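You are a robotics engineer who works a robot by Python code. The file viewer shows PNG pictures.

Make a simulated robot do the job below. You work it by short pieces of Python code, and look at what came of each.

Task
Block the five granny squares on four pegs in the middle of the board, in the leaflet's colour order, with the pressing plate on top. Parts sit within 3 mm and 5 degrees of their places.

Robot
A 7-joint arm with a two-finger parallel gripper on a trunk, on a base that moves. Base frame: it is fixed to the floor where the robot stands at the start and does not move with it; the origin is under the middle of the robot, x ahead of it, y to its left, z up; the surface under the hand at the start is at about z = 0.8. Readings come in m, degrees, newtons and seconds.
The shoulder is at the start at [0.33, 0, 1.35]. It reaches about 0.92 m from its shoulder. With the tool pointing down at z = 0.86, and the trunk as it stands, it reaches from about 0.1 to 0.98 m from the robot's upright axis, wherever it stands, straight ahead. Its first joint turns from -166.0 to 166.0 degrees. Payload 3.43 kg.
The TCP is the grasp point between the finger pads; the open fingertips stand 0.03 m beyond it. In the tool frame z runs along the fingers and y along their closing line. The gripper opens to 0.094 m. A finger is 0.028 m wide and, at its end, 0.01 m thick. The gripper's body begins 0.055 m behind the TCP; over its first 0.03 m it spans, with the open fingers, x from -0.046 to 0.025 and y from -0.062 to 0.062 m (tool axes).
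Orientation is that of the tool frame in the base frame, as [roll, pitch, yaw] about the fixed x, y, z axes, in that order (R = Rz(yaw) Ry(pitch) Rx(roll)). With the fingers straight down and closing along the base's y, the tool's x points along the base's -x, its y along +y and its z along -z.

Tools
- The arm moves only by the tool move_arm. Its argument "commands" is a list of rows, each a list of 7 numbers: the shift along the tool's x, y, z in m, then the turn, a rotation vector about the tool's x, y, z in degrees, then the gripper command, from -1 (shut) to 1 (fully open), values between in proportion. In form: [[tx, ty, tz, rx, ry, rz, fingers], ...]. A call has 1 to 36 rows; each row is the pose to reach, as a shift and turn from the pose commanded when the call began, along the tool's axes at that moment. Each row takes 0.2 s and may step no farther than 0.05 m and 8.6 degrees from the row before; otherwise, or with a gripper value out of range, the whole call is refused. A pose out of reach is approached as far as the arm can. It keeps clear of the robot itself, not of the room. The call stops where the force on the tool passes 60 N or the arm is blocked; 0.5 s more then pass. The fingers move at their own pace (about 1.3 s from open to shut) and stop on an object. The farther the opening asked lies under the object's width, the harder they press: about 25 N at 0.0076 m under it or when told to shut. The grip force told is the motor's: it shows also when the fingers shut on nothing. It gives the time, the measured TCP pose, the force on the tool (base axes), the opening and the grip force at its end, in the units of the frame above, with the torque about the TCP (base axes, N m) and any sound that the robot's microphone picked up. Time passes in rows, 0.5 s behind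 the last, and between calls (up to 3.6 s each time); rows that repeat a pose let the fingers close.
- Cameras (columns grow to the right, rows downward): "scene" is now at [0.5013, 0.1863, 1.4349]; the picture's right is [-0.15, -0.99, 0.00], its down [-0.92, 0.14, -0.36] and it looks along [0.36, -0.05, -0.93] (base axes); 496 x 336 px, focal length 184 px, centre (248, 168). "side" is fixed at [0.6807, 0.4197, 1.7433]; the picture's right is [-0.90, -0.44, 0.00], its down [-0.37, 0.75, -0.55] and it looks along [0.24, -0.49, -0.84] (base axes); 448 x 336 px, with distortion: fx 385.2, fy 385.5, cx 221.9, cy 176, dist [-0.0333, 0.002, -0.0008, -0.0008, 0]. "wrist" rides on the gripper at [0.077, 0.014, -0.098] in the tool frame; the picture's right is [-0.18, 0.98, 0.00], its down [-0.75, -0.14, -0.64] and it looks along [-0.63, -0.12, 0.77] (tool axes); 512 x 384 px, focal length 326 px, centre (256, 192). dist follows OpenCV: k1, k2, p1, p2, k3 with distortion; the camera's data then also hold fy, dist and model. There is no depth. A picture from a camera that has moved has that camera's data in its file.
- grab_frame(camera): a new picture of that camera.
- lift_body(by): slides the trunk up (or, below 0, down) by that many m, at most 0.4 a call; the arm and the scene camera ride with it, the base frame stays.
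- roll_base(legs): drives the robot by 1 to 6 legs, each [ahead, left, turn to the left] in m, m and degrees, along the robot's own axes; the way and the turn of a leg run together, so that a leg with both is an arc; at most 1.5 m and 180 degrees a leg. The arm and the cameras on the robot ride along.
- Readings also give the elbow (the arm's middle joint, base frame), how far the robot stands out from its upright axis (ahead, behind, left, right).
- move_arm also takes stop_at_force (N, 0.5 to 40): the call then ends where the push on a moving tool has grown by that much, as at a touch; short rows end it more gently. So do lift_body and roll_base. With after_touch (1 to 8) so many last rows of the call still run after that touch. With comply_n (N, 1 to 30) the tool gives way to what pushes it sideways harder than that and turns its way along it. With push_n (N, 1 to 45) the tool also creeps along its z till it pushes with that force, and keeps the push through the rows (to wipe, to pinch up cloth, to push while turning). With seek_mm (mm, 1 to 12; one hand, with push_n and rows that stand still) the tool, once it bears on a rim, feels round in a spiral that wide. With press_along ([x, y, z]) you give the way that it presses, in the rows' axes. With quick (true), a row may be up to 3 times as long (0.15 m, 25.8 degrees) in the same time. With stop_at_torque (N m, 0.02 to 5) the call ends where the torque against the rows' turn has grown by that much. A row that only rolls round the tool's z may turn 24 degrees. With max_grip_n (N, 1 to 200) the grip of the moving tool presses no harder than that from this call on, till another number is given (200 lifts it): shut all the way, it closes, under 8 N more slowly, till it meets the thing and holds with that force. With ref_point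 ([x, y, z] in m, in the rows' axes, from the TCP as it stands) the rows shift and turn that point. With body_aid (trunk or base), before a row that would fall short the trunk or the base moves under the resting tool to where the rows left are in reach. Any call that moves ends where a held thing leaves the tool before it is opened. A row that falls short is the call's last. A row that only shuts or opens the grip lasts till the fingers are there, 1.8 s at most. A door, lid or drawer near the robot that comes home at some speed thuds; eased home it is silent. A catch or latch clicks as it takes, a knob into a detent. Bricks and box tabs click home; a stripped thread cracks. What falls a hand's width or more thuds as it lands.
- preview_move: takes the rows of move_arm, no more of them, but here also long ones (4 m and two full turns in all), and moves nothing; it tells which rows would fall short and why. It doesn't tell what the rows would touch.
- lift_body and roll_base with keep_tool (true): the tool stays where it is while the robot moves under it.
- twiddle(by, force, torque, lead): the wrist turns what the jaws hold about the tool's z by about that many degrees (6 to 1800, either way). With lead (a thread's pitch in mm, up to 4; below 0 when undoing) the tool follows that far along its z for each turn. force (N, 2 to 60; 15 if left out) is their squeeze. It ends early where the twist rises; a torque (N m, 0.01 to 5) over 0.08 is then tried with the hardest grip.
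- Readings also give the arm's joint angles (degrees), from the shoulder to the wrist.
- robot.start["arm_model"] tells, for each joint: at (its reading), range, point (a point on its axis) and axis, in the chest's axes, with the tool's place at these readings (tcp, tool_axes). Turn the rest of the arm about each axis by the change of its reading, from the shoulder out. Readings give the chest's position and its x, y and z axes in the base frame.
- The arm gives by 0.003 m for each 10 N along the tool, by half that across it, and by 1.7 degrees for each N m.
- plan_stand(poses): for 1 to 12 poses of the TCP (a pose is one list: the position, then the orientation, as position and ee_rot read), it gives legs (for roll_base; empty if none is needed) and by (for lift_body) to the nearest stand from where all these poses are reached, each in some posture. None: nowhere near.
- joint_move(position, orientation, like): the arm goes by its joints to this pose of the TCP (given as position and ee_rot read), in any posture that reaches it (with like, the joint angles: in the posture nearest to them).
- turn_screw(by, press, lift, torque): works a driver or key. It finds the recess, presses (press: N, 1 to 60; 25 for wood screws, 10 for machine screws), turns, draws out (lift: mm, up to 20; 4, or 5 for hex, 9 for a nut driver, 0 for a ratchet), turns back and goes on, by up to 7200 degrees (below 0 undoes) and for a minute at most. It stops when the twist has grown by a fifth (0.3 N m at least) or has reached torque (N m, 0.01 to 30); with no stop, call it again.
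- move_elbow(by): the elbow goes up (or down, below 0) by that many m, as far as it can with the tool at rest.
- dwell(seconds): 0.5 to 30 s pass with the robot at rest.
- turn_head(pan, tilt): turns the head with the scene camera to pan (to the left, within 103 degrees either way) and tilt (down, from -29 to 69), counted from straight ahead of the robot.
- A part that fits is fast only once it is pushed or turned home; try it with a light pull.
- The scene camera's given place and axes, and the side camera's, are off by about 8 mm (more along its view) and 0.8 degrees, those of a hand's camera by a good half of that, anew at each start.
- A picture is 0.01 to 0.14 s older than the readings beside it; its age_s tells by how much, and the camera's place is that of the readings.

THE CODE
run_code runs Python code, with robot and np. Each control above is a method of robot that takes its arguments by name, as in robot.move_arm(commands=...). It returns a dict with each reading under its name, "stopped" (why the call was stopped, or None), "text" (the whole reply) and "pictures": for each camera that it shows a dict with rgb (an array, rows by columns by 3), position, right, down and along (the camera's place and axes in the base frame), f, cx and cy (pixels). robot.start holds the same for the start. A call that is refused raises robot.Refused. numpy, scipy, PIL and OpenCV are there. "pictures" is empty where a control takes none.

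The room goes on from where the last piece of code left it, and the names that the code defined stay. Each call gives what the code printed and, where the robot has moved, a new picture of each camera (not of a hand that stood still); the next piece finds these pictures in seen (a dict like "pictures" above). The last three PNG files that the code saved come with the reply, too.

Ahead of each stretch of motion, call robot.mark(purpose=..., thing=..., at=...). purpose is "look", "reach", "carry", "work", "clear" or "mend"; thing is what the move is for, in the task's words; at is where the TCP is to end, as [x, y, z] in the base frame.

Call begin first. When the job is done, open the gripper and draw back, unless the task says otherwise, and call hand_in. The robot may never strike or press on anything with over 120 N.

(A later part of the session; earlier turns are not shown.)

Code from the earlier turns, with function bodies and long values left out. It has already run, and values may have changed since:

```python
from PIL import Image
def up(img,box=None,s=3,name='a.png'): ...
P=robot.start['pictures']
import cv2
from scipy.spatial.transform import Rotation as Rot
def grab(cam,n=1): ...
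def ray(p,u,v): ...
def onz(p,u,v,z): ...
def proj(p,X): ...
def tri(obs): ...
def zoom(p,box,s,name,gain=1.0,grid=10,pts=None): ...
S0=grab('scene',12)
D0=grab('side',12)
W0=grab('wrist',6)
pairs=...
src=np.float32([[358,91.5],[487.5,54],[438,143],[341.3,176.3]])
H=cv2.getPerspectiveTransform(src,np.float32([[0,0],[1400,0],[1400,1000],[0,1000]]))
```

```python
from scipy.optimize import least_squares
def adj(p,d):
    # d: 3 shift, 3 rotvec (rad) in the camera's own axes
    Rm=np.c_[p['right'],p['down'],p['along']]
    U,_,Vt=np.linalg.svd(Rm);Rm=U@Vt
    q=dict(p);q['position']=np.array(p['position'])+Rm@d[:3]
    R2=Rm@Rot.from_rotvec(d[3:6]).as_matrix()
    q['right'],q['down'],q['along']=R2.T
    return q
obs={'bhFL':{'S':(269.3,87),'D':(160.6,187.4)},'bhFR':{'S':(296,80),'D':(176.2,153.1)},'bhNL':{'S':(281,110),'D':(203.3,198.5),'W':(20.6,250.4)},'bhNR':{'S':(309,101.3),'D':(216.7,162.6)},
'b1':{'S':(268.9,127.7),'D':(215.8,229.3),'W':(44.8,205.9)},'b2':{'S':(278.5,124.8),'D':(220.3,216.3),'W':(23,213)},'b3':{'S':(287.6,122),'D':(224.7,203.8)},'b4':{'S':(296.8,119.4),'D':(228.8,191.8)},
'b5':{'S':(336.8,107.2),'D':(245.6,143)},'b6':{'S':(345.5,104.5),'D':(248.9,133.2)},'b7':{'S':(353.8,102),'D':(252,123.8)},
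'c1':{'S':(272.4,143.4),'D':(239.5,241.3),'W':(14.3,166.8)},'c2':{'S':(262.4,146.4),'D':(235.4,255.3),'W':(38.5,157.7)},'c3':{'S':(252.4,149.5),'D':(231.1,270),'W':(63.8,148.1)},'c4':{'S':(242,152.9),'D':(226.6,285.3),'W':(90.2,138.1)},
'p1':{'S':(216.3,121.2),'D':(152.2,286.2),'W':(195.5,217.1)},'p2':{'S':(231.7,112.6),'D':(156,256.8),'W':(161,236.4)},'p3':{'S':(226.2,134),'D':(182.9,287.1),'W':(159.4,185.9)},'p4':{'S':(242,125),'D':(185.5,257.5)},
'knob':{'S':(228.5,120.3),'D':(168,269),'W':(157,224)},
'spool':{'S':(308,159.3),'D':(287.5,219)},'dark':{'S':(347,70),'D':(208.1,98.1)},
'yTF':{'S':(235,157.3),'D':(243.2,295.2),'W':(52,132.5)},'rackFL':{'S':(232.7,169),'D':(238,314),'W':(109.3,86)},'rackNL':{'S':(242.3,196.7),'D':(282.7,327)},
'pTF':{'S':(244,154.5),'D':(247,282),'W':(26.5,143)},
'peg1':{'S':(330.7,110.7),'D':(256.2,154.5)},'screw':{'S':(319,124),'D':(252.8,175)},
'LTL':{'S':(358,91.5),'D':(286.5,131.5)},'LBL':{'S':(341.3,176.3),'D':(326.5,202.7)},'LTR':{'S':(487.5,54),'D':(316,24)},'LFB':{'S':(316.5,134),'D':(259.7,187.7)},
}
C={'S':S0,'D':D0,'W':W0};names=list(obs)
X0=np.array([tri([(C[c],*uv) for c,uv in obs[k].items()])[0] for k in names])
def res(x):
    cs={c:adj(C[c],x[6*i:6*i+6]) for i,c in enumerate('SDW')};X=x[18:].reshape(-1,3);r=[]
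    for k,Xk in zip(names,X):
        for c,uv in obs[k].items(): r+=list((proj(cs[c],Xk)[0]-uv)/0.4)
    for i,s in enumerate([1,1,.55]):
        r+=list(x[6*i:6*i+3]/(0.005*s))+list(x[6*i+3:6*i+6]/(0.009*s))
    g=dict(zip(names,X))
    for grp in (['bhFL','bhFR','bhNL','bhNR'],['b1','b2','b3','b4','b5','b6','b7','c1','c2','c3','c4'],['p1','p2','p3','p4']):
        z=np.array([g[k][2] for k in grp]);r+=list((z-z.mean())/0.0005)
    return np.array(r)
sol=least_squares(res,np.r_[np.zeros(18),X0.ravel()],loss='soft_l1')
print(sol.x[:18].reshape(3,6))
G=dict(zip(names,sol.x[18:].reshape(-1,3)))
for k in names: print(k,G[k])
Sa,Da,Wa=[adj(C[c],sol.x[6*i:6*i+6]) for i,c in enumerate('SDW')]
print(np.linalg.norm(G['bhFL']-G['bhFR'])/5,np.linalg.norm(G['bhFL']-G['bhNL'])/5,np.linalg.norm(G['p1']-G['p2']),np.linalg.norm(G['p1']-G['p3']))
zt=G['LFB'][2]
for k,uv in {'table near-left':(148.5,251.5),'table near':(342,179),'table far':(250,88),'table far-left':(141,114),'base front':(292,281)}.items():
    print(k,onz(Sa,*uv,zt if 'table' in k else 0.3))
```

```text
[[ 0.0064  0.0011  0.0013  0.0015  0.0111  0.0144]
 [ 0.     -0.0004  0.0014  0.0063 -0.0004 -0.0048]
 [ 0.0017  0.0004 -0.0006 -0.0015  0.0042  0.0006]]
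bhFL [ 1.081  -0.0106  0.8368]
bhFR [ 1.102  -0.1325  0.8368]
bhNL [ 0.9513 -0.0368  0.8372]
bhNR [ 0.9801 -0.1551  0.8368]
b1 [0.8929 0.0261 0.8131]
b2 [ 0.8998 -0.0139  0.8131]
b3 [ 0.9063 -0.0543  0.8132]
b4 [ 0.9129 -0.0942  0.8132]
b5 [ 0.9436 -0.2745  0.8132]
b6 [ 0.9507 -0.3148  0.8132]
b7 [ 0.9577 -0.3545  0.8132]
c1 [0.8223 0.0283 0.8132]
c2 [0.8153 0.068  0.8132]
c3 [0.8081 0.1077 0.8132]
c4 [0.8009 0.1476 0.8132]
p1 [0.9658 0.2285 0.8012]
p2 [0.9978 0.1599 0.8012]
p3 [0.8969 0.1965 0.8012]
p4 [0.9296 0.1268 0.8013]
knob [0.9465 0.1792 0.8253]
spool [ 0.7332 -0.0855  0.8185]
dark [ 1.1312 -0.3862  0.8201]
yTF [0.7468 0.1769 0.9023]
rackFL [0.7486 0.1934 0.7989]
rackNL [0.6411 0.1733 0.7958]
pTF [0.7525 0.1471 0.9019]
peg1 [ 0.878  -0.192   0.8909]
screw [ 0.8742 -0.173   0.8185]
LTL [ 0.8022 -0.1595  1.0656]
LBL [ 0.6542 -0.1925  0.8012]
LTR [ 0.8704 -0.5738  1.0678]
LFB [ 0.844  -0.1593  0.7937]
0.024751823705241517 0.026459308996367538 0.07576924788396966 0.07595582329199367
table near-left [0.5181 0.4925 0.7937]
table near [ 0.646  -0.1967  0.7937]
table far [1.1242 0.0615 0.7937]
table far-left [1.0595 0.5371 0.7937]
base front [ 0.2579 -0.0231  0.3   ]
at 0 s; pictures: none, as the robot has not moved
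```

```python
obs['bhNL'].pop('W')
sol=least_squares(res,np.r_[np.zeros(18),X0.ravel()],loss='soft_l1')
print(sol.x[:18].reshape(3,6),sol.cost)
G=dict(zip(names,sol.x[18:].reshape(-1,3)))
Sa,Da,Wa=[adj(C[c],sol.x[6*i:6*i+6]) for i,c in enumerate('SDW')]
for k in names: print(k,G[k],[np.round(proj({'S':Sa,'D':Da,'W':Wa}[c],G[k])[0]-uv,1) for c,uv in obs[k].items()])
print(np.linalg.norm(G['bhFL']-G['bhFR'])/5,np.linalg.norm(G['bhFL']-G['bhNL'])/5,np.linalg.norm(G['p1']-G['p2']),np.linalg.norm(G['p1']-G['p3']))
zoom(S0,(0,20,200,336),4,'a.png',1.3,20)
zoom(S0,(200,230,400,336),5,'b.png',1.3,20)
```

```text
[[ 0.0076 -0.0003  0.0015 -0.0013  0.0111  0.0141]
 [-0.0002 -0.0013  0.0021  0.0056 -0.     -0.0082]
 [ 0.0022 -0.0001 -0.001  -0.0018  0.0013 -0.0001]] 12.903761906944258
bhFL [ 1.0897 -0.0184  0.8184] [array([0.1, 0.1]), array([-0.1,  0. ])]
bhFR [ 1.1111 -0.1427  0.8184] [array([-0. , -0.1]), array([0.1, 0. ])]
bhNL [ 0.9646 -0.0406  0.8184] [array([ 0.1, -0.2]), array([0. , 0.1])]
bhNR [ 0.9875 -0.1661  0.8184] [array([0.1, 0.1]), array([-0.1,  0. ])]
b1 [0.8922 0.025  0.8132] [array([ 0. , -0.1]), array([0. , 0.1]), array([-0. ,  0.1])]
b2 [ 0.8991 -0.0151  0.8132] [array([-0.1, -0. ]), array([0. , 0.1]), array([-0.,  0.])]
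b3 [ 0.9058 -0.0549  0.8133] [array([ 0.1, -0. ]), array([-0.1,  0.1])]
b4 [ 0.9125 -0.0947  0.8133] [array([ 0.1, -0.1]), array([0. , 0.1])]
b5 [ 0.9435 -0.2748  0.8133] [array([ 0.1, -0. ]), array([-0.1,  0.1])]
b6 [ 0.9506 -0.3152  0.8133] [array([0.1, 0. ]), array([-0.1,  0. ])]
b7 [ 0.9577 -0.3547  0.8133] [array([ 0.1, -0. ]), array([-0. ,  0.1])]
c1 [0.8216 0.0271 0.8133] [array([-0.2, -0.1]), array([ 0.1, -0.1]), array([ 0. , -0.1])]
c2 [0.8146 0.0669 0.8133] [array([-0.,  0.]), array([ 0. , -0.1]), array([ 0., -0.])]
c3 [0.8074 0.1068 0.8133] [array([-0.1,  0.2]), array([ 0. , -0.1]), array([0., 0.])]
c4 [0.8001 0.1467 0.8133] [array([0.1, 0.1]), array([ 0.1, -0. ]), array([0.1, 0. ])]
p1 [0.9647 0.2279 0.8016] [array([-0.,  0.]), array([ 0.1, -0.1]), array([ 0.1, -0. ])]
p2 [0.9968 0.1591 0.8016] [array([ 0.2, -0. ]), array([-0. ,  0.2]), array([-0. ,  0.1])]
p3 [0.896  0.1958 0.8016] [array([-0. ,  0.5]), array([ 0., -0.]), array([-0. ,  0.1])]
p4 [0.9286 0.1262 0.8016] [array([0.3, 0.2]), array([-0.2,  0.1])]
knob [0.9456 0.1785 0.8257] [array([-0.2, -0.4]), array([ 0.1, -0.1]), array([ 0. , -0.1])]
spool [ 0.7332 -0.0872  0.8173] [array([ 0., -0.]), array([-0.,  0.])]
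dark [ 1.1338 -0.3897  0.8157] [array([ 0.1, -0. ]), array([-0. ,  0.1])]
yTF [0.7464 0.1757 0.9016] [array([ 0.1, -0.1]), array([0.3, 0. ]), array([0.1, 0. ])]
rackFL [0.748  0.1923 0.7982] [array([-0.5,  0.2]), array([-0.3, -0.3]), array([-0.1, -0.1])]
rackNL [0.6403 0.172  0.7966] [array([-0.1,  0.1]), array([-0. , -0.1])]
pTF [0.7521 0.1459 0.9013] [array([ 0.1, -0.2]), array([-0.2,  0.1]), array([-0.1, -0.1])]
peg1 [ 0.8789 -0.1942  0.8886] [array([ 0.5, -0.2]), array([-0.1,  0.4])]
screw [ 0.8748 -0.1752  0.816 ] [array([ 0.2, -0.1]), array([-0. ,  0.2])]
LTL [ 0.8031 -0.1615  1.0642] [array([-0.2,  0.1]), array([ 0.1, -0.2])]
LBL [ 0.6543 -0.195   0.7993] [array([-0.1,  0.1]), array([ 0. , -0.1])]
LTR [ 0.8729 -0.579   1.0649] [array([-0.3, -0. ]), array([ 0.3, -0.3])]
LFB [ 0.8445 -0.1615  0.7913] [array([-0.5,  0.2]), array([ 0.1, -0.4])]
0.025229566091101607 0.02539865752059157 0.07586659574751675 0.0758288239408233
at 0 s; pictures: a.png, b.png
```

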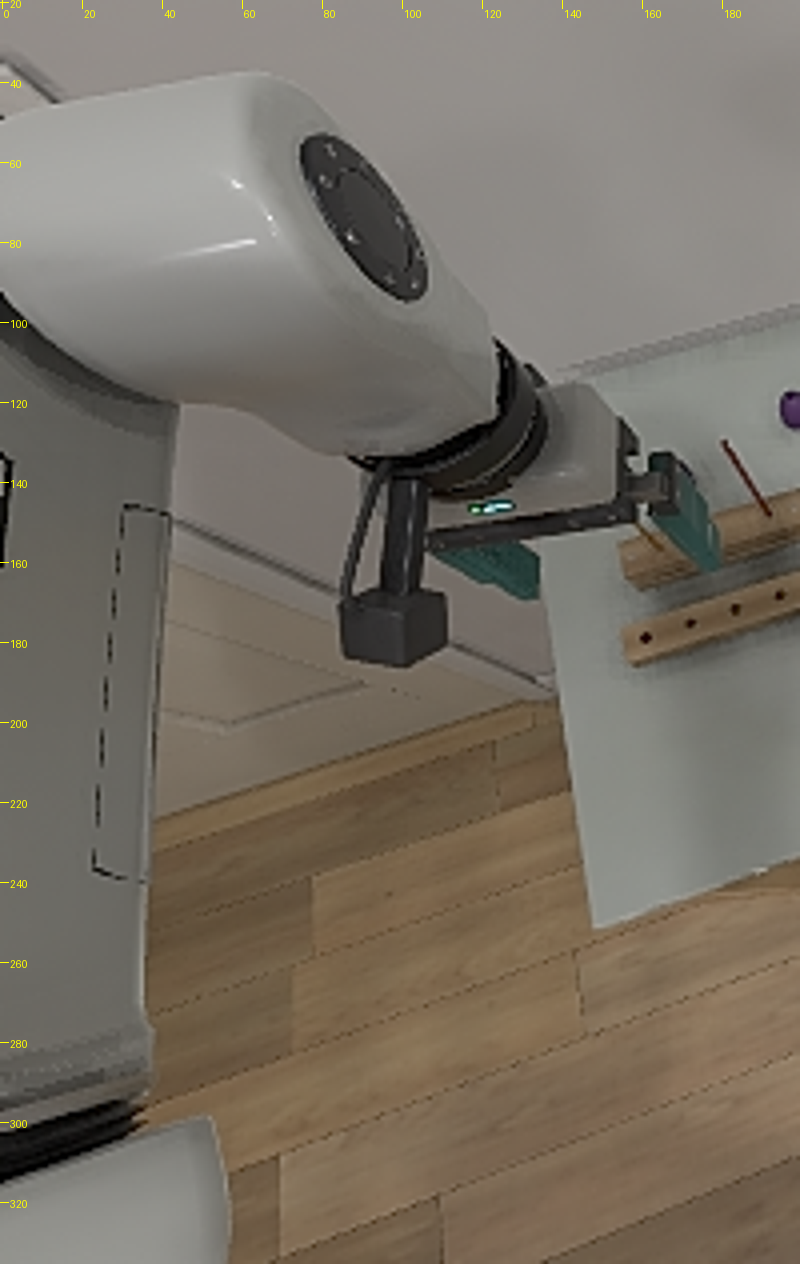

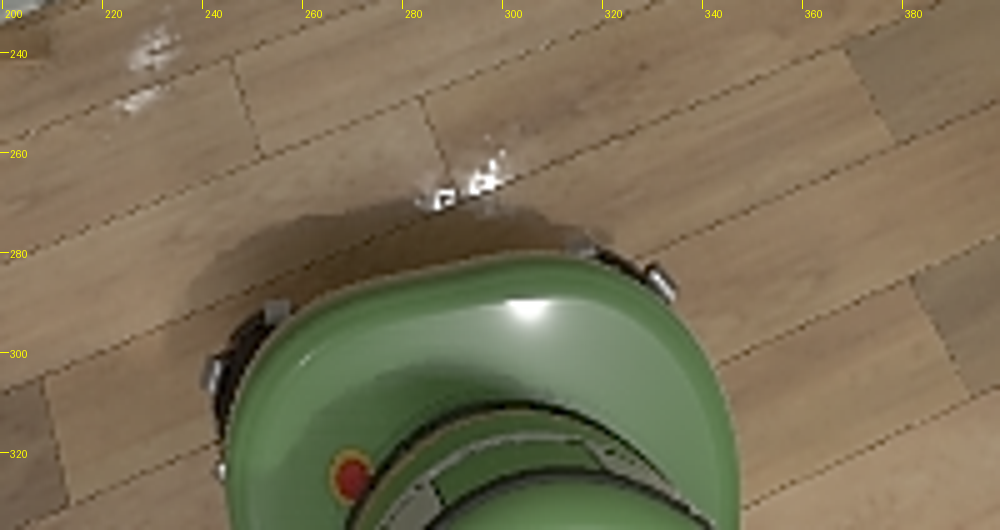

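```python
AM=robot.start['arm_model']
AX=np.array(AM['axis']);AX/=np.linalg.norm(AX,axis=1)[:,None];PT=np.array(AM['point']);AT=np.array(AM['at']);RG=np.array(AM['range'])
TA=np.array(AM['tool_axes']).T
def fk(q,ch=np.zeros(3),hd=0):
    Rm=Rot.from_euler('z',hd,degrees=True).as_matrix();t=np.array(ch,float);pts=[]
    for i in range(7):
        pts.append(Rm@PT[i]+t)
        Ri=Rot.from_rotvec(AX[i]*np.radians(q[i]-AT[i])).as_matrix()
        t=t+Rm@(PT[i]-Ri@PT[i]);Rm=Rm@Ri
    return Rm@np.array(AM['tcp'])+t,Rm@TA,np.array(pts)
def ik(p,Rm,q0,ch,hd=0,w=0.002):
    def f(q):
        a,b,_=fk(q,ch,hd)
        return np.r_[(a-p)*100,Rot.from_matrix(b@Rm.T).as_rotvec()*30,(q-q0)*w]
    s=least_squares(f,np.clip(q0,RG[:,0]+1.1,RG[:,1]-1.1),bounds=(RG[:,0]+1,RG[:,1]-1))
    return s.x,np.linalg.norm(s.fun[:6])
th=np.radians(9.8);N=np.array([np.cos(th),np.sin(th),0]);B=np.array([-np.sin(th),np.cos(th),0]);Z=np.array([0,0,1.])
def ab(X): return np.array([X@N,X@B,X[2]])
def AB(a,b,z): return a*N+b*B+z*Z
for k in ['bhFL','bhFR','bhNL','bhNR','knob','p1','p2','p3','p4','yTF','pTF','rackFL','rackNL','peg1','screw','LTL','LTR','LBL','LFB','dark','c1','b1','spool']: print(k,ab(G[k]))
for k,uv in {'table near-left':(148.5,251.5),'table near':(342,179),'table far':(250,87),'table far-left':(138,113)}.items(): print(k,ab(onz(Sa,*uv,0.797)))
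def frame(x,z):
    z=z/np.linalg.norm(z);x=x-z*(x@z);x/=np.linalg.norm(x);return np.c_[x,np.cross(z,x),z]
Rpeg=frame(B,-Z);Rsq=frame(-N,-Z);Rh=frame(-N,-B-0.1*Z)
def segd(p0,p1,a0,a1):
    s=np.linspace(0,1,30)[:,None];P=p0+(p1-p0)*s;Q=a0+(a1-a0)*s
    return np.linalg.norm(P[:,None]-Q[None],axis=2).min()
poses=[('look',AB(0.98,-0.2,1.0),Rpeg),('peg1',AB(0.833,-0.341,0.90),Rpeg),('peg4',AB(0.833,-0.431,0.90),Rpeg),('holeFR',AB(1.045,-0.305,0.90),Rpeg),('holeNL',AB(0.97,-0.23,0.90),Rpeg),('rack',AB(0.715,-0.01,0.91),Rsq),('rackup',AB(0.715,-0.01,1.0),Rsq),('mid',AB(0.87,-0.1,1.0),frame(-N,-B-Z)),('horiz',AB(1.007,-0.21,0.88),Rh),('plate',AB(0.962,0.015,0.84),Rsq),('plate on',AB(1.007,-0.267,0.87),Rsq)]
for ch in ([0.58,0,1.35],[0.60,0.05,1.30],[0.62,0.1,1.30]):
    q=AT.copy();print(ch)
    for nm,p,Rm in poses:
        q,e=ik(p,Rm,q,ch);_,_,pts=fk(q,ch)
        print(' ',nm,np.round(q),round(e,3),'elbow',np.round(ab(pts[3]),2),'forearm-leaflet',round(segd(pts[3],pts[5],G['LTL'],G['LTR']),3))
```

```text
bhFL [ 1.0706 -0.2036  0.8184]
bhFR [ 1.0706 -0.3297  0.8184]
bhNL [ 0.9437 -0.2042  0.8184]
bhNR [ 0.9448 -0.3318  0.8184]
knob [0.9622 0.015  0.8257]
p1 [0.9894 0.0603 0.8016]
p2 [ 1.0093 -0.0129  0.8016]
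p3 [0.9162 0.0405 0.8016]
p4 [ 0.9365 -0.0337  0.8016]
yTF [0.7654 0.0461 0.9016]
pTF [0.7659 0.0157 0.9013]
rackFL [0.7699 0.0622 0.7982]
rackNL [0.6603 0.0605 0.7966]
peg1 [ 0.833  -0.3409  0.8886]
screw [ 0.8323 -0.3215  0.816 ]
LTL [ 0.7639 -0.2958  1.0642]
LTR [ 0.7616 -0.7191  1.0649]
LBL [ 0.6116 -0.3035  0.7993]
LFB [ 0.8047 -0.3029  0.7913]
dark [ 1.0509 -0.577   0.8157]
c1 [ 0.8142 -0.1132  0.8133]
b1 [ 0.8834 -0.1273  0.8132]
spool [ 0.7076 -0.2107  0.8173]
table near-left [0.5932 0.3946 0.797 ]
table near [ 0.602  -0.3027  0.797 ]
table far [ 1.1186 -0.132   0.797 ]
table far-left [1.1396 0.3572 0.797 ]
[0.58, 0, 1.35]
  look [-52.  70.  95. 103. -69. -90.  27.] 0.0 elbow [0.85 0.11 1.22] forearm-leaflet 0.275
  peg1 [-34.  54. 103. 108. -52. -91.   2.] 0.0 elbow [ 0.85 -0.01  1.12] forearm-leaflet 0.08
  peg4 [-16.  53.  94.  96. -53. -90.  -0.] 0.0 elbow [ 0.87 -0.1   1.13] forearm-leaflet 0.081
  holeFR [-30.  60.  89.  74. -60. -83.  35.] 0.001 elbow [ 0.88 -0.02  1.16] forearm-leaflet 0.249
  holeNL [-49.  59.  99.  96. -58. -85.  29.] 0.0 elbow [0.84 0.07 1.15] forearm-leaflet 0.22
  rack [-122.   65.  130.  137.  -44.  -85.  -36.] 0.001 elbow [0.48 0.21 1.17] forearm-leaflet 0.294
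  rackup [-103.   87.  124.  146.  -60.  -74.  -57.] 0.339 elbow [0.58 0.27 1.31] forearm-leaflet 0.323
  mid [-104.   59.  111.  114.  -96.  -68.  -17.] 0.001 elbow [0.59 0.21 1.15] forearm-leaflet 0.366
  horiz [ -67.   32.   92.   55. -129.  -75.   29.] 0.002 elbow [0.71 0.04 1.03] forearm-leaflet 0.334
  plate [-83.  58. 107.  91. -57. -76. -27.] 0.002 elbow [0.7  0.19 1.15] forearm-leaflet 0.369
  plate on [-40.  55.  93.  82. -55. -83. -56.] 0.001 elbow [0.85 0.02 1.14] forearm-leaflet 0.229
[0.6, 0.05, 1.3]
  look [-45.  73.  91. 109. -74. -94.  17.] 0.0 elbow [0.91 0.12 1.19] forearm-leaflet 0.275
  peg1 [-23.  58.  98. 110. -58. -94.  -8.] 0.0 elbow [ 0.91 -0.02  1.1 ] forearm-leaflet 0.08
  peg4 [ -6.  59.  90.  96. -59. -93.  -9.] 0.0 elbow [ 0.91 -0.11  1.11] forearm-leaflet 0.081
  holeFR [-26.  64.  89.  80. -64. -87.  26.] 0.001 elbow [0.93 0.   1.14] forearm-leaflet 0.266
  holeNL [-42.  63.  97. 102. -62. -89.  18.] 0.0 elbow [0.9  0.09 1.13] forearm-leaflet 0.22
  rack [-96.  79. 134. 146. -48. -77. -69.] 1.291 elbow [0.65 0.3  1.2 ] forearm-leaflet 0.296
  rackup [-86.  99. 125. 146. -72. -64. -70.] 5.585 elbow [0.72 0.3  1.34] forearm-leaflet 0.33
  mid [-97.  72. 115. 126. -99. -54. -30.] 0.001 elbow [0.65 0.29 1.17] forearm-leaflet 0.366
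  horiz [ -77.   31.  102.   74. -125.  -65.   19.] 0.002 elbow [0.7  0.1  0.98] forearm-leaflet 0.378
  plate [-83.  61. 107. 104. -57. -82. -38.] 0.001 elbow [0.73 0.24 1.11] forearm-leaflet 0.369
  plate on [-35.  58.  91.  90. -58. -89. -65.] 0.001 elbow [0.9  0.05 1.1 ] forearm-leaflet 0.24
[0.62, 0.1, 1.3]
  look [-38.  72.  91. 110. -73. -95.   9.] 0.0 elbow [0.96 0.13 1.19] forearm-leaflet 0.275
  peg1 [-13.  58.  96. 106. -58. -94. -14.] 0.0 elbow [ 0.94 -0.03  1.1 ] forearm-leaflet 0.08
  peg4 [  3.  60.  88.  90. -60. -91. -12.] 0.0 elbow [ 0.93 -0.12  1.12] forearm-leaflet 0.081
  holeFR [-20.  64.  89.  80. -64. -87.  20.] 0.0 elbow [0.96 0.01 1.14] forearm-leaflet 0.275
  holeNL [-35.  63.  97. 103. -62. -89.  11.] 0.0 elbow [0.94 0.1  1.13] forearm-leaflet 0.22
  rack [-75.  76. 138. 146. -45. -78. -92.] 3.37 elbow [0.8  0.3  1.19] forearm-leaflet 0.287
  rackup [-65.  95. 127. 146. -70. -65. -92.] 8.157 elbow [0.87 0.28 1.31] forearm-leaflet 0.304
  mid [-90.  75. 119. 132. -91. -44. -43.] 0.002 elbow [0.72 0.34 1.19] forearm-leaflet 0.366
  horiz [ -81.   28.  107.   80. -121.  -60.   16.] 0.002 elbow [0.71 0.13 0.97] forearm-leaflet 0.393
  plate [-82.  56. 108. 110. -52. -88. -44.] 0.001 elbow [0.75 0.27 1.08] forearm-leaflet 0.369
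  plate on [-28.  55.  88.  90. -55. -92. -70.] 0.001 elbow [0.93 0.05 1.09] forearm-leaflet 0.243
at 0 s; pictures: none, as the robot has not moved
```

```python
for ch in ([0.53,-0.03,1.35],[0.53,-0.03,1.30],[0.55,-0.06,1.32],[0.52,0.0,1.30]):
    q=AT.copy();print(ch)
    for nm,p,Rm in poses:
        q,e=ik(p,Rm,q,ch);_,_,pts=fk(q,ch)
        print(' ',nm,np.round(q),round(e,3),'elbow',np.round(ab(pts[3]),2),'forearm-leaflet',round(segd(pts[3],pts[5],G['LTL'],G['LTR']),3))
def eul(Rm): return Rot.from_matrix(Rm).as_euler('xyz',degrees=True)
r=robot.plan_stand(poses=[list(map(float,np.r_[p,eul(Rm)])) for nm,p,Rm in poses]);print(r['text'])
# gripper body size from the scene and wrist views
Rt=Rot.from_euler('xyz',robot.start['ee_rot'],degrees=True).as_matrix();pt=np.array(robot.start['position'])
def totool(X): return Rt.T@(X-pt)
def onplane(p,u,v,n,d):
    o,r_=ray(p,u,v);return o+r_*(d-n@o)/(n@r_)
for nm,uv in {'rail end R':(158,146),'rail end L':(106.5,155),'carrier':(168,145),'body':(153,140)}.items():
    print(nm,totool(onplane(Sa,*uv,Rt[:,0],Rt[:,0]@pt+0.025)))
for nm,uv in {'rail R':(452,221),'rail L':(12,277),'railRb':(497,322)}.items():
    print(nm,totool(onplane(Wa,*uv,Rt[:,0],Rt[:,0]@pt+0.025)))
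for nm,uv in {'cam a':(84,170),'cam b':(111,168),'cam c':(100,186),'cam d':(86,184),'cam e':(111,181)}.items():
    print(nm,totool(onz(Sa,*uv,1.175)))
for nm,uv in {'j6 a':(80,53),'j6 b':(102,94),'j6 c':(60,37),'j6 d':(100,133),'j7':(136,125)}.items():
    print(nm,totool(onz(Sa,*uv,1.268)))
```

```text
[0.53, -0.03, 1.35]
  look [-51.  71.  93.  93. -71. -88.  37.] 0.0 elbow [0.81 0.08 1.23] forearm-leaflet 0.274
  peg1 [-37.  56. 101. 102. -55. -88.  11.] 0.0 elbow [ 0.81 -0.01  1.14] forearm-leaflet 0.08
  peg4 [-20.  56.  94.  91. -56. -88.   7.] 0.0 elbow [ 0.82 -0.1   1.14] forearm-leaflet 0.081
  holeFR [-28.  62.  86.  62. -63. -80.  45.] 0.001 elbow [ 0.84 -0.05  1.18] forearm-leaflet 0.227
  holeNL [-47.  60.  96.  86. -61. -83.  38.] 0.0 elbow [0.79 0.04 1.16] forearm-leaflet 0.215
  rack [-117.   61.  121.  129.  -49.  -88.  -31.] 0.001 elbow [0.45 0.19 1.15] forearm-leaflet 0.294
  rackup [-114.   65.  109.  138.  -60.  -97.  -36.] 0.0 elbow [0.47 0.21 1.19] forearm-leaflet 0.322
  mid [-99.  44.  93. 104. -89. -86. -15.] 0.001 elbow [0.56 0.14 1.08] forearm-leaflet 0.365
  horiz [ -49.   35.   73.   36. -129.  -83.   34.] 0.004 elbow [ 0.71 -0.01  1.05] forearm-leaflet 0.291
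  plate [-76.  58. 100.  78. -60. -75. -19.] 0.002 elbow [0.68 0.15 1.15] forearm-leaflet 0.366
  plate on [-37.  58.  90.  71. -59. -80. -47.] 0.001 elbow [ 0.81 -0.01  1.15] forearm-leaflet 0.215
[0.53, -0.03, 1.3]
  look [-50.  75.  90.  96. -75. -92.  35.] 0.0 elbow [0.81 0.09 1.21] forearm-leaflet 0.274
  peg1 [-36.  61.  98. 107. -60. -91.   8.] 0.0 elbow [ 0.82 -0.01  1.12] forearm-leaflet 0.08
  peg4 [-20.  61.  92.  96. -61. -91.   4.] 0.0 elbow [ 0.84 -0.1   1.12] forearm-leaflet 0.081
  holeFR [-29.  66.  86.  67. -66. -84.  42.] 0.001 elbow [ 0.85 -0.04  1.15] forearm-leaflet 0.23
  holeNL [-47.  65.  94.  91. -65. -87.  36.] 0.0 elbow [0.8  0.05 1.14] forearm-leaflet 0.216
  rack [-116.   63.  114.  135.  -54.  -94.  -33.] 0.001 elbow [0.46 0.2  1.12] forearm-leaflet 0.294
  rackup [-111.   68.  100.  142.  -68. -102.  -40.] 0.0 elbow [0.48 0.22 1.15] forearm-leaflet 0.322
  mid [-96.  47.  88. 108. -92. -89. -21.] 0.001 elbow [0.57 0.15 1.05] forearm-leaflet 0.366
  horiz [ -57.   34.   73.   51. -123.  -81.   23.] 0.002 elbow [0.69 0.01 1.  ] forearm-leaflet 0.317
  plate [-78.  60.  96.  85. -60. -82. -21.] 0.001 elbow [0.67 0.16 1.11] forearm-leaflet 0.367
  plate on [-38.  60.  87.  78. -60. -86. -49.] 0.001 elbow [0.82 0.   1.11] forearm-leaflet 0.216
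[0.55, -0.06, 1.32]
  look [-56.  74.  92.  99. -74. -90.  37.] 0.0 elbow [0.8  0.08 1.21] forearm-leaflet 0.273
  peg1 [-44.  58. 102. 111. -56. -91.  10.] 0.001 elbow [ 0.81 -0.01  1.12] forearm-leaflet 0.079
  peg4 [-27.  57.  95. 101. -56. -92.   5.] 0.0 elbow [ 0.84 -0.1   1.11] forearm-leaflet 0.081
  holeFR [-35.  63.  88.  72. -64. -84.  43.] 0.001 elbow [ 0.85 -0.04  1.15] forearm-leaflet 0.229
  holeNL [-54.  62.  96.  93. -62. -86.  38.] 0.0 elbow [0.79 0.05 1.14] forearm-leaflet 0.214
  rack [-124.   64.  117.  132.  -53.  -89.  -24.] 0.001 elbow [0.43 0.16 1.14] forearm-leaflet 0.294
  rackup [-120.   69.  104.  139.  -66.  -97.  -30.] 0.0 elbow [0.45 0.18 1.18] forearm-leaflet 0.322
  mid [-102.   48.   92.  106.  -93.  -89.  -14.] 0.001 elbow [0.56 0.12 1.07] forearm-leaflet 0.364
  horiz [ -60.   35.   77.   48. -125.  -84.   27.] 0.003 elbow [ 0.7  -0.01  1.02] forearm-leaflet 0.296
  plate [-82.  59.  99.  83. -60. -79. -17.] 0.001 elbow [0.67 0.14 1.13] forearm-leaflet 0.363
  plate on [-45.  58.  90.  81. -58. -85. -47.] 0.001 elbow [ 0.81 -0.    1.12] forearm-leaflet 0.214
[0.52, 0.0, 1.3]
  look [-46.  75.  89.  93. -75. -92.  33.] 0.0 elbow [0.82 0.09 1.21] forearm-leaflet 0.275
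  peg1 [-30.  62.  96. 103. -61. -90.   6.] 0.0 elbow [ 0.83 -0.01  1.12] forearm-leaflet 0.08
  peg4 [-14.  62.  91.  90. -62. -90.   4.] 0.0 elbow [ 0.84 -0.1   1.13] forearm-leaflet 0.081
  holeFR [-24.  67.  85.  63. -67. -83.  41.] 0.001 elbow [ 0.85 -0.04  1.16] forearm-leaflet 0.232
  holeNL [-42.  65.  93.  88. -65. -86.  33.] 0.0 elbow [0.82 0.06 1.14] forearm-leaflet 0.217
  rack [-111.   61.  115.  136.  -53.  -95.  -40.] 0.001 elbow [0.49 0.23 1.11] forearm-leaflet 0.294
  rackup [-105.   66.  100.  143.  -67. -104.  -48.] 0.0 elbow [0.52 0.25 1.14] forearm-leaflet 0.322
  mid [-93.  45.  87. 110. -89. -88. -25.] 0.001 elbow [0.58 0.17 1.04] forearm-leaflet 0.366
  horiz [ -53.   33.   71.   51. -122.  -79.   22.] 0.002 elbow [0.69 0.03 1.  ] forearm-leaflet 0.33
  plate [-74.  59.  96.  86. -59. -83. -25.] 0.001 elbow [0.68 0.18 1.1 ] forearm-leaflet 0.369
  plate on [-33.  60.  85.  74. -60. -86. -50.] 0.001 elbow [0.82 0.   1.12] forearm-leaflet 0.219
legs: [[0.225, -0.075, 0.0]]
by: -0.1
rail end R [ 0.025  -0.0565 -0.072 ]
rail end L [ 0.025   0.0377 -0.0666]
carrier [ 0.025  -0.0739 -0.0705]
body [ 0.025  -0.0576 -0.0935]
rail R [ 0.025   0.0442 -0.0557]
rail L [ 0.025  -0.0493 -0.0562]
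railRb [ 0.025   0.0416 -0.0758]
cam a [ 0.0726  0.0337 -0.1125]
cam b [ 0.0759 -0.0055 -0.1125]
cam c [ 0.102   0.0074 -0.1125]
cam d [ 0.0956  0.0277 -0.1125]
cam e [ 0.0969 -0.0075 -0.1125]
j6 a [-0.0434 -0.0183 -0.2055]
j6 b [ 0.029  -0.0531 -0.2055]
j6 c [-0.0787  0.0122 -0.2055]
j6 d [ 0.0816 -0.0569 -0.2055]
j7 [ 0.0777 -0.0931 -0.2055]
at 0 s; pictures: scene, wrist, side
```

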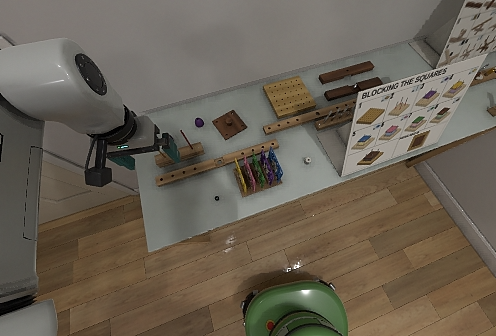

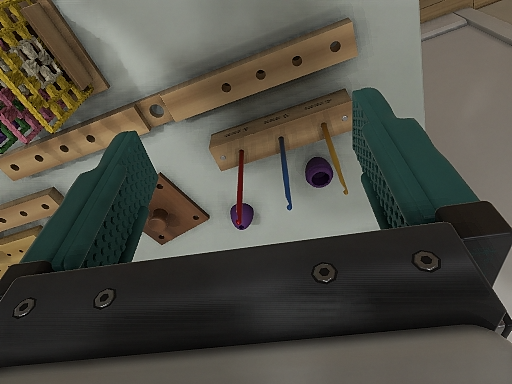

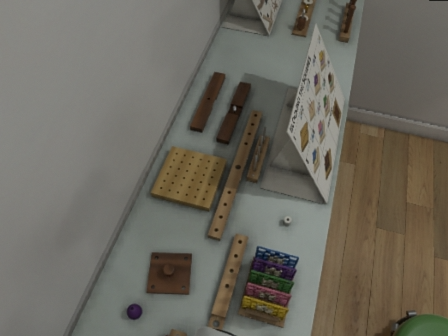

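```python
hk=tri([(Sa,181,130.5),(Wa,238,222)]);print('hook top',hk)
assert hk[0][2]<1.0
LAST=[robot.start]
def upd(r,show=True):
    LAST[0]=r
    if show: print(r['text'].split('\nat ')[0] if show=='all' else f"t {r['t']} abz {ab(np.array(r['position']))} rot {r['ee_rot']} F {r['ft_force']} T {r['torque']} open {r['opening']} grip {r['finger_force']} q {r['joint angles']} elbow {np.round(ab(np.array(r['elbow'])),3)} stopped {r['stopped']}")
    return r
def cur():
    r=LAST[0];return np.array(r['position']),Rot.from_euler('xyz',r['ee_rot'],degrees=True).as_matrix()
robot.mark(purpose='reach',thing='pegs (drive within reach of the board)',at=[0.92,0.32,1.06])
r=upd(robot.roll_base(legs=[[0.21,-0.05,0]]),'all')
```

```text
hook top (array([0.8437, 0.3276, 0.9465]), [0.0012, 0.0012])
t: 2.5
position: [0.9187, 0.3176, 1.0629]
ee_rot: [180.0, 0.0, 179.9]
ft_force: [-0.2, 0.0, 0.4]
torque: [-0.01, 0.01, 0.02]
opening: 0.0939
finger_force: 0.0
joint angles: [-88.3, 75.5, 84.9, 82.8, -74.9, -93.1, 6.5]
elbow: [0.5881, 0.3072, 1.26]
trunk travel left (down, up): [-0.545, 0.065]
robot x, y, heading: [0.2124, -0.0496, -0.2]
stands out: [0.755, 0.45, 0.473, 0.32]
chest position: [0.5407, -0.0508, 1.3491]
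chest axes: [[1.0, -0.0016, -0.0003], [0.0016, 1.0, -0.0001], [0.0003, 0.0001, 1.0]]
head pan, tilt: [-8.6, 68.8]
at 2 s; pictures: scene, wrist, side
```

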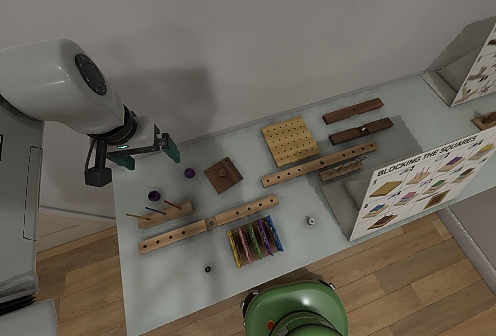

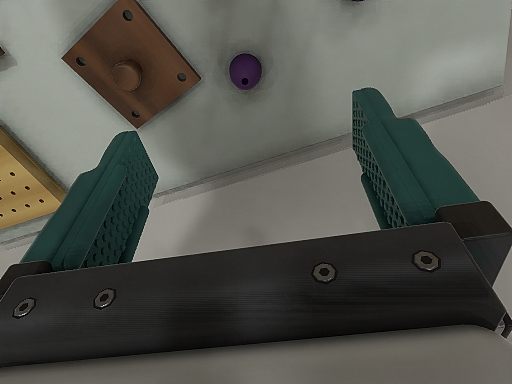

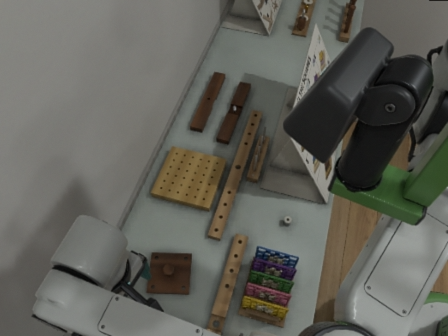

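```python
S1=grab('scene',8);W1=grab('wrist',4)
VIEWS={}
def snap(name,n=4):
    r=robot.grab_frame(camera='wrist')
    p=grab('wrist',n);p['tp'],p['tR']=cur();p['open']=LAST[0]['opening'];VIEWS[name]=p;return p
W1['tp'],W1['tR']=cur();VIEWS['w1']=W1
W0['tp'],W0['tR']=pt,Rt;VIEWS['w0']=W0
from scipy.spatial.transform import Slerp
def gcmd(w): return float(np.clip(2*w/0.094-1,-1,1))
GR=[1.0]
def plan(wps,v=0.18,w=35,acc=0.5,blend=0.03,g=None,gspan=(0,1),start=None,hold=0):
    """smooth rows through world waypoints [(p,R),...]; g: final gripper command"""
    p0,R0=start if start is not None else cur()
    Ps=[p0]+[np.array(a[0],float) for a in wps];Rs=[R0]+[a[1] for a in wps]
    rr=Rot.from_matrix(np.array(Rs))
    T=[0]
    for i in range(1,len(Ps)):
        T.append(T[-1]+max(np.linalg.norm(Ps[i]-Ps[i-1])/v,np.degrees((rr[i]*rr[i-1].inv()).magnitude())/w,1e-3))
    T=np.array(T);s=np.linspace(0,T[-1],600)
    P=np.c_[[np.interp(s,T,np.array(Ps)[:,k]) for k in range(3)]].T
    Q=Slerp(T,rr)(s).as_quat()
    for i in range(1,len(Q)):
        if Q[i]@Q[i-1]<0: Q[i]*=-1
    if len(wps)>1 and blend>0:
        k=int(min(blend/v/(s[1]-s[0]),250))
        if k>0:
            def sm(A):
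                E=np.r_[2*A[0]-A[k:0:-1],A,2*A[-1]-A[-2:-k-2:-1]]
                return np.c_[[np.convolve(E[:,j],np.ones(2*k+1)/(2*k+1),'valid') for j in range(A.shape[1])]].T
            P=sm(P);Q=sm(Q)
    ta=min(acc,T[-1]);n=max(2,int(np.ceil((T[-1]+ta)/0.2)));tt=np.arange(1,n+1)/n*(T[-1]+ta)
    u=np.where(tt<ta,tt**2/(2*ta),np.where(tt>T[-1],T[-1]-(T[-1]+ta-tt)**2/(2*ta),tt-ta/2))
    rows=[];world=[]
    for i,ui in enumerate(u):
        p=np.array([np.interp(ui,s,P[:,k]) for k in range(3)]);q=np.array([np.interp(ui,s,Q[:,k]) for k in range(4)])
        Rm=Rot.from_quat(q).as_matrix();world.append((p,Rm))
        fr=(i+1)/n;gg=GR[0] if g is None or fr<gspan[0] else g
        rows.append([float(x) for x in np.r_[R0.T@(p-p0),np.degrees(Rot.from_matrix(R0.T@Rm).as_rotvec()),gg]])
    rows+=[rows[-1]]*hold
    return rows,world
def go(wps,show=True,opts={},**k):
    rows,_=plan(wps,**k)
    r=robot.move_arm(commands=rows,**opts);GR[0]=rows[-1][6]
    return upd(r,show)
wp=[(AB(0.94,-0.20,0.98),Rpeg)]
rows,_=plan(wp,g=gcmd(0.022));print(len(rows),robot.preview_move(commands=rows)['text'])
robot.mark(purpose='reach',thing='first peg (picture of board and pegs on the way)',at=list(map(float,wp[0][0])))
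go(wp,g=gcmd(0.022))
W2=snap('w2');zoom(W2,(0,0,512,300),2.8,'a.png',1.3,20)
```

```text
14 every row is in reach
t 5.6 abz [ 0.9387 -0.2006  0.9788] rot [180.0, -0.2, 99.8] F [-0.1, 0.4, -1.0] T [-0.02, -0.02, -0.01] open 0.0221 grip 0.1 q [-57.4, 69.1, 97.3, 102.2, -67.9, -87.8, 33.5] elbow [0.785 0.09  1.216] stopped None
at 6 s; pictures: scene, wrist, side, a.png
```

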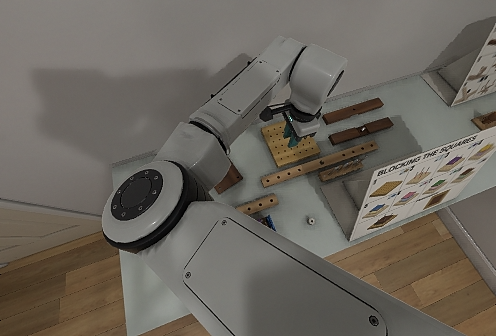

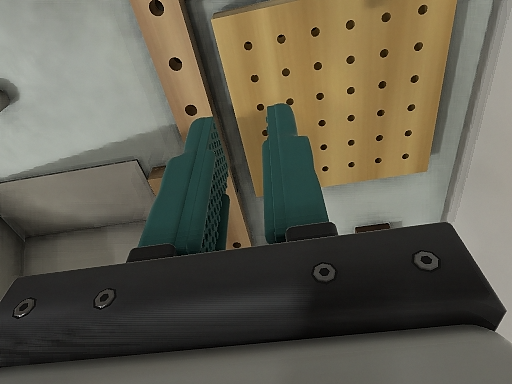

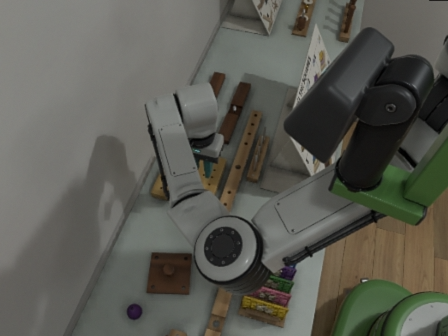

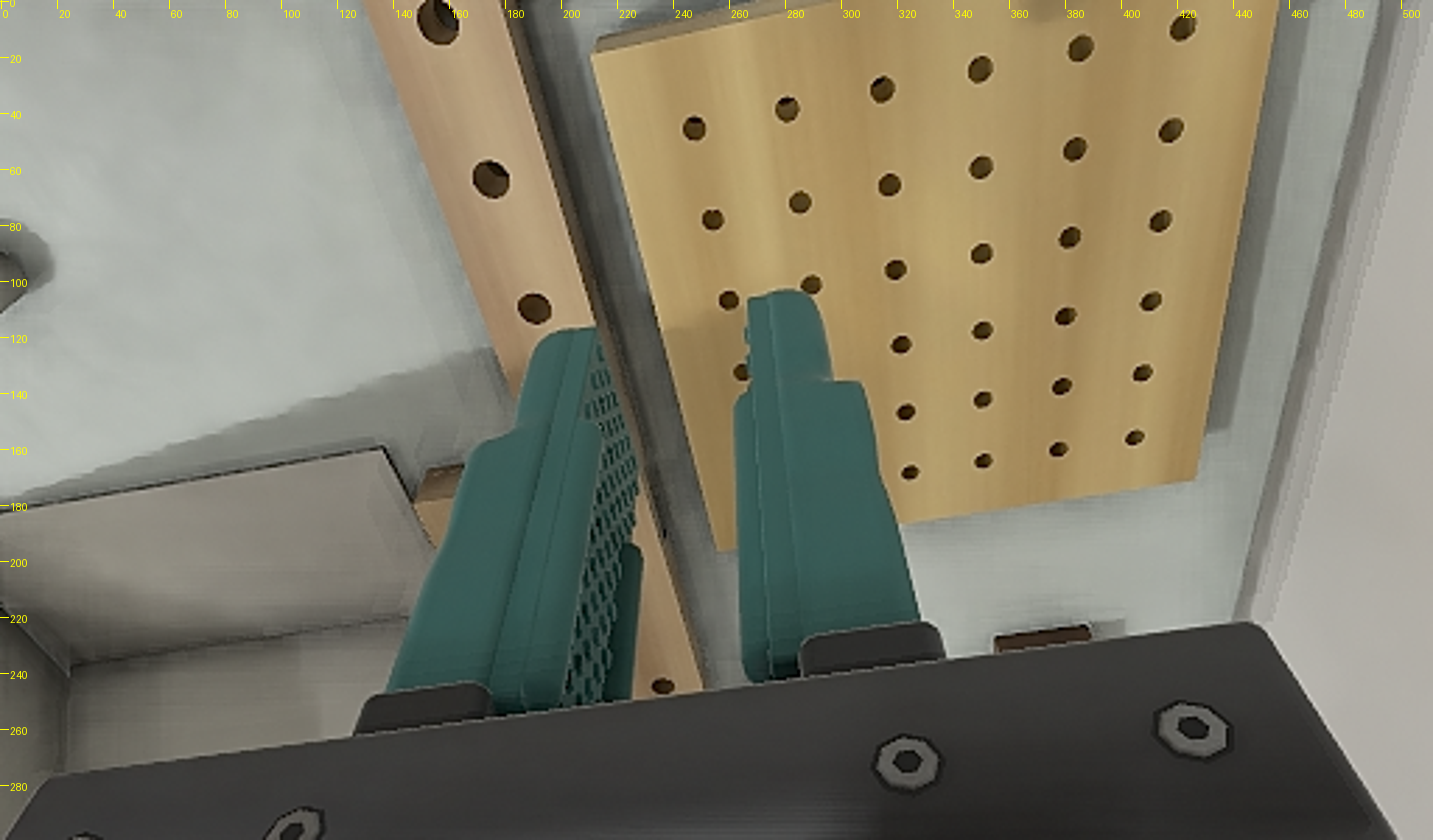

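```python
from scipy import ndimage as ndi
def gray(p): return (p['rgbf'] if 'rgbf' in p else p['rgb'].astype(float))@np.array([.5,.4,.1])
def blob(p,uv,rad,ch=None):
    g=gray(p);u,v=uv;R_=int(rad*2.2+3);u0,v0=int(round(u)),int(round(v))
    if u0-R_<0 or v0-R_<0 or u0+R_>=g.shape[1] or v0+R_>=g.shape[0]: return None
    w=g[v0-R_:v0+R_+1,u0-R_:u0+R_+1];s=6
    w=cv2.resize(w,None,fx=s,fy=s,interpolation=cv2.INTER_LINEAR)
    bg=np.median(w);lo=np.percentile(w,100*0.5*np.pi*rad**2/(2*R_+1)**2)
    if lo>bg*0.8: return None
    m=w<(bg+lo)/2+0.05*(bg-lo)
    lab,n=ndi.label(m)
    best=None
    for i in range(1,n+1):
        mm=ndi.binary_fill_holes(lab==i);ys,xs=np.nonzero(mm);A=len(xs)/s/s
        if xs.min()==0 or ys.min()==0 or xs.max()==w.shape[1]-1 or ys.max()==w.shape[0]-1: continue
        if A<0.3*np.pi*rad**2 or A>2.0*np.pi*rad**2: continue
        c=np.array([(xs.mean()+.5)/s-.5+u0-R_,(ys.mean()+.5)/s-.5+v0-R_])
        ev=np.linalg.eigvalsh(np.cov(xs,ys))
        if best is None or np.linalg.norm(c-uv)<np.linalg.norm(best[0]-uv): best=(c,A,2*np.sqrt(ev)/s)
    return best
def bhole(bp,i,j):
    c,s=np.cos(bp[3]),np.sin(bp[3]);x,y=(i-2.5)*0.025,(j-2.5)*0.025
    return np.array([bp[0]+c*x-s*y,bp[1]+s*x+c*y,bp[2]])
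BP=np.array([1.038,-0.092,0.82,th]);DW=sol.x[12:18].copy()
src=np.float32([[0,5],[5,5],[5,0],[2,0]]);dst=np.float32([[247.5,45.3],[421.7,9.3],[404.7,155.8],[324.6,168]])
H=cv2.getPerspectiveTransform(src,dst)
OB=[]  # (view, key, uv)
for i in range(6):
    for j in range(6):
        uv=cv2.perspectiveTransform(np.float32([[[i,j]]]),H)[0,0]
        b=blob(W2,uv,3.6)
        if b is not None and np.linalg.norm(b[0]-uv)<1.5:
            OB.append(('w2',('B',i,j),b[0]));
            if j in(5,0): print(i,j,b[0]-uv,b[2]*2*np.dot(bhole(BP,i,j)-W2['position'],W2['along'])/326.3*1000)
print(len(OB), proj(adj(W2,DW),bhole(BP,0,5)),proj(adj(W2,DW),bhole(BP,5,0)))
def camat(p,Rm,ref=None):
    ref=ref or VIEWS['w2'];M=Rm@ref['tR'].T
    q={'f':ref['f'],'cx':ref['cx'],'cy':ref['cy'],'position':p+M@(ref['position']-ref['tp'])}
    for k in('right','down','along'):q[k]=M@ref[k]
    return q
for cand in [(0.88,-0.30,0.96),(0.88,-0.33,0.96),(0.89,-0.34,0.97),(0.833,-0.341,0.94)]:
    c=camat(AB(*cand),Rpeg)
    print(cand,'tops',[np.round(proj(c,AB(0.833,-0.341-0.03*k,0.889))[0]) for k in range(4)],'feet',[np.round(proj(c,AB(0.833,-0.341-0.03*k,0.82))[0]) for k in (0,3)],'board',np.round(proj(c,bhole(BP,0,0))),np.round(proj(c,bhole(BP,4,1))))
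zoom(S1,(300,140,390,200),14,'a.png',1.5)
```

```text
0 5 [0.1304 0.1602] [6.3613 6.798 ]
1 5 [0.321  0.0959] [6.4603 6.9462]
2 0 [0.1157 0.336 ] [5.0713 6.4607]
2 5 [0.4268 0.0524] [6.3075 7.2112]
3 0 [0.1769 0.1863] [5.1566 6.6725]
3 5 [0.6025 0.0667] [6.1271 7.4957]
4 0 [0.2547 0.109 ] [5.1191 6.7356]
4 5 [ 0.7372 -0.033 ] [5.9886 7.5502]
5 0 [0.227  0.0854] [4.8865 7.0085]
28 [[258.4954  58.2083]] [[409.2669 165.0919]]
(0.88, -0.3, 0.96) tops [array([193., 174.]), array([206., 208.]), array([217., 236.]), array([226., 261.])] feet [array([205., 123.]), array([231., 204.])] board [[345.  85.]] [[498.  22.]]
(0.88, -0.33, 0.96) tops [array([177., 134.]), array([193., 174.]), array([206., 208.]), array([217., 236.])] feet [array([194.,  88.]), array([224., 181.])] board [[345.  44.]] [[512. -31.]]
(0.89, -0.34, 0.97) tops [array([159., 114.]), array([176., 156.]), array([190., 190.]), array([202., 220.])] feet [array([179.,  73.]), array([211., 167.])] board [[327.  27.]] [[489. -49.]]
(0.833, -0.341, 0.94) tops [array([251., 121.]), array([261., 168.]), array([270., 207.]), array([277., 239.])] feet [array([252.,  72.]), array([273., 177.])] board [[430.  19.]] [[639. -72.]]
at 6 s; pictures: a.png
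```

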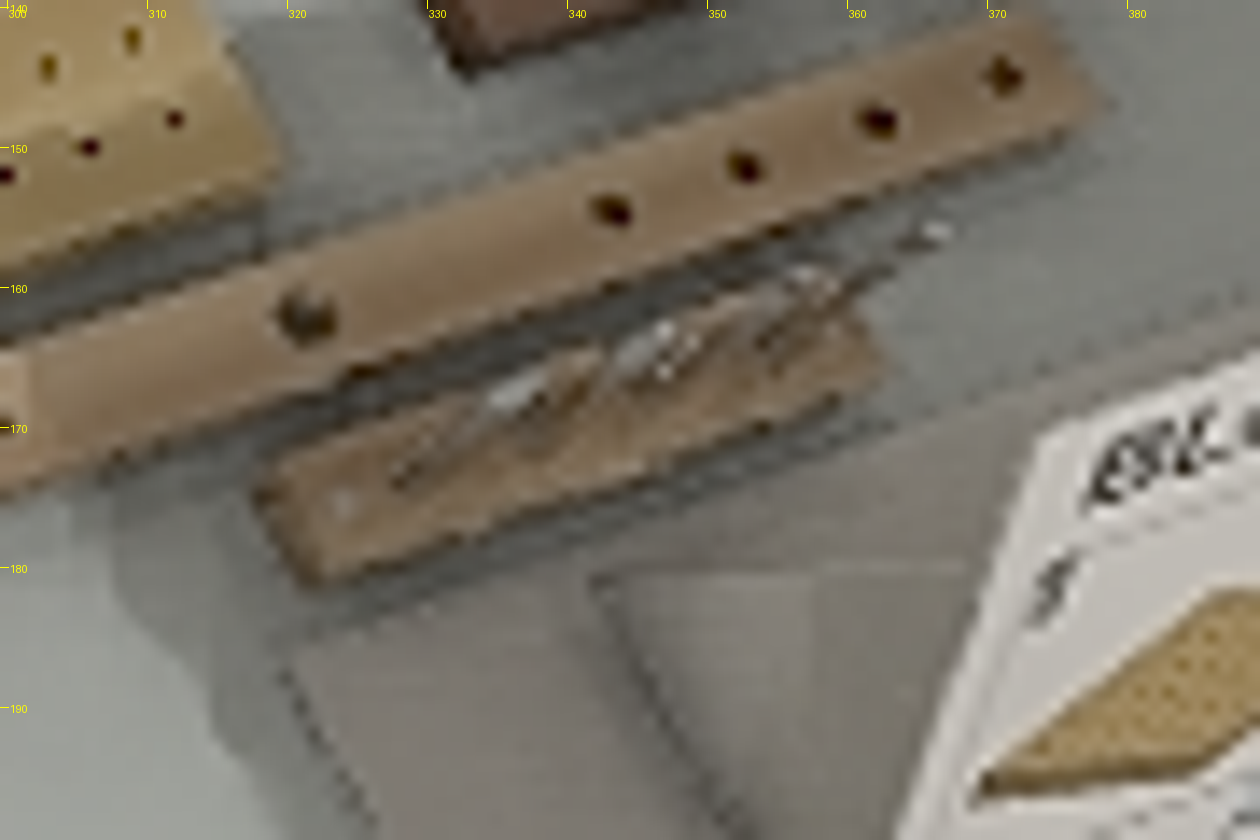

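```python
wp=[(AB(0.89,-0.335,0.965),Rpeg)]
robot.mark(purpose='reach',thing='first peg',at=list(map(float,wp[0][0])))
go(wp)
W3=snap('w3');zoom(W3,(0,0,512,300),2.8,'a.png',1.3,20);zoom(W3,(110,20,250,220),6,'b.png',1.5,10)
```

```text
t 7.4 abz [ 0.8913 -0.3347  0.9654] rot [-179.8, 0.2, 100.0] F [0.2, -0.8, 0.5] T [0.02, 0.01, -0.01] open 0.0221 grip 0.0 q [-39.7, 63.9, 95.3, 102.6, -63.6, -90.7, 16.1] elbow [ 0.827 -0.012  1.184] stopped None
at 7 s; pictures: scene, wrist, side, a.png, b.png
```

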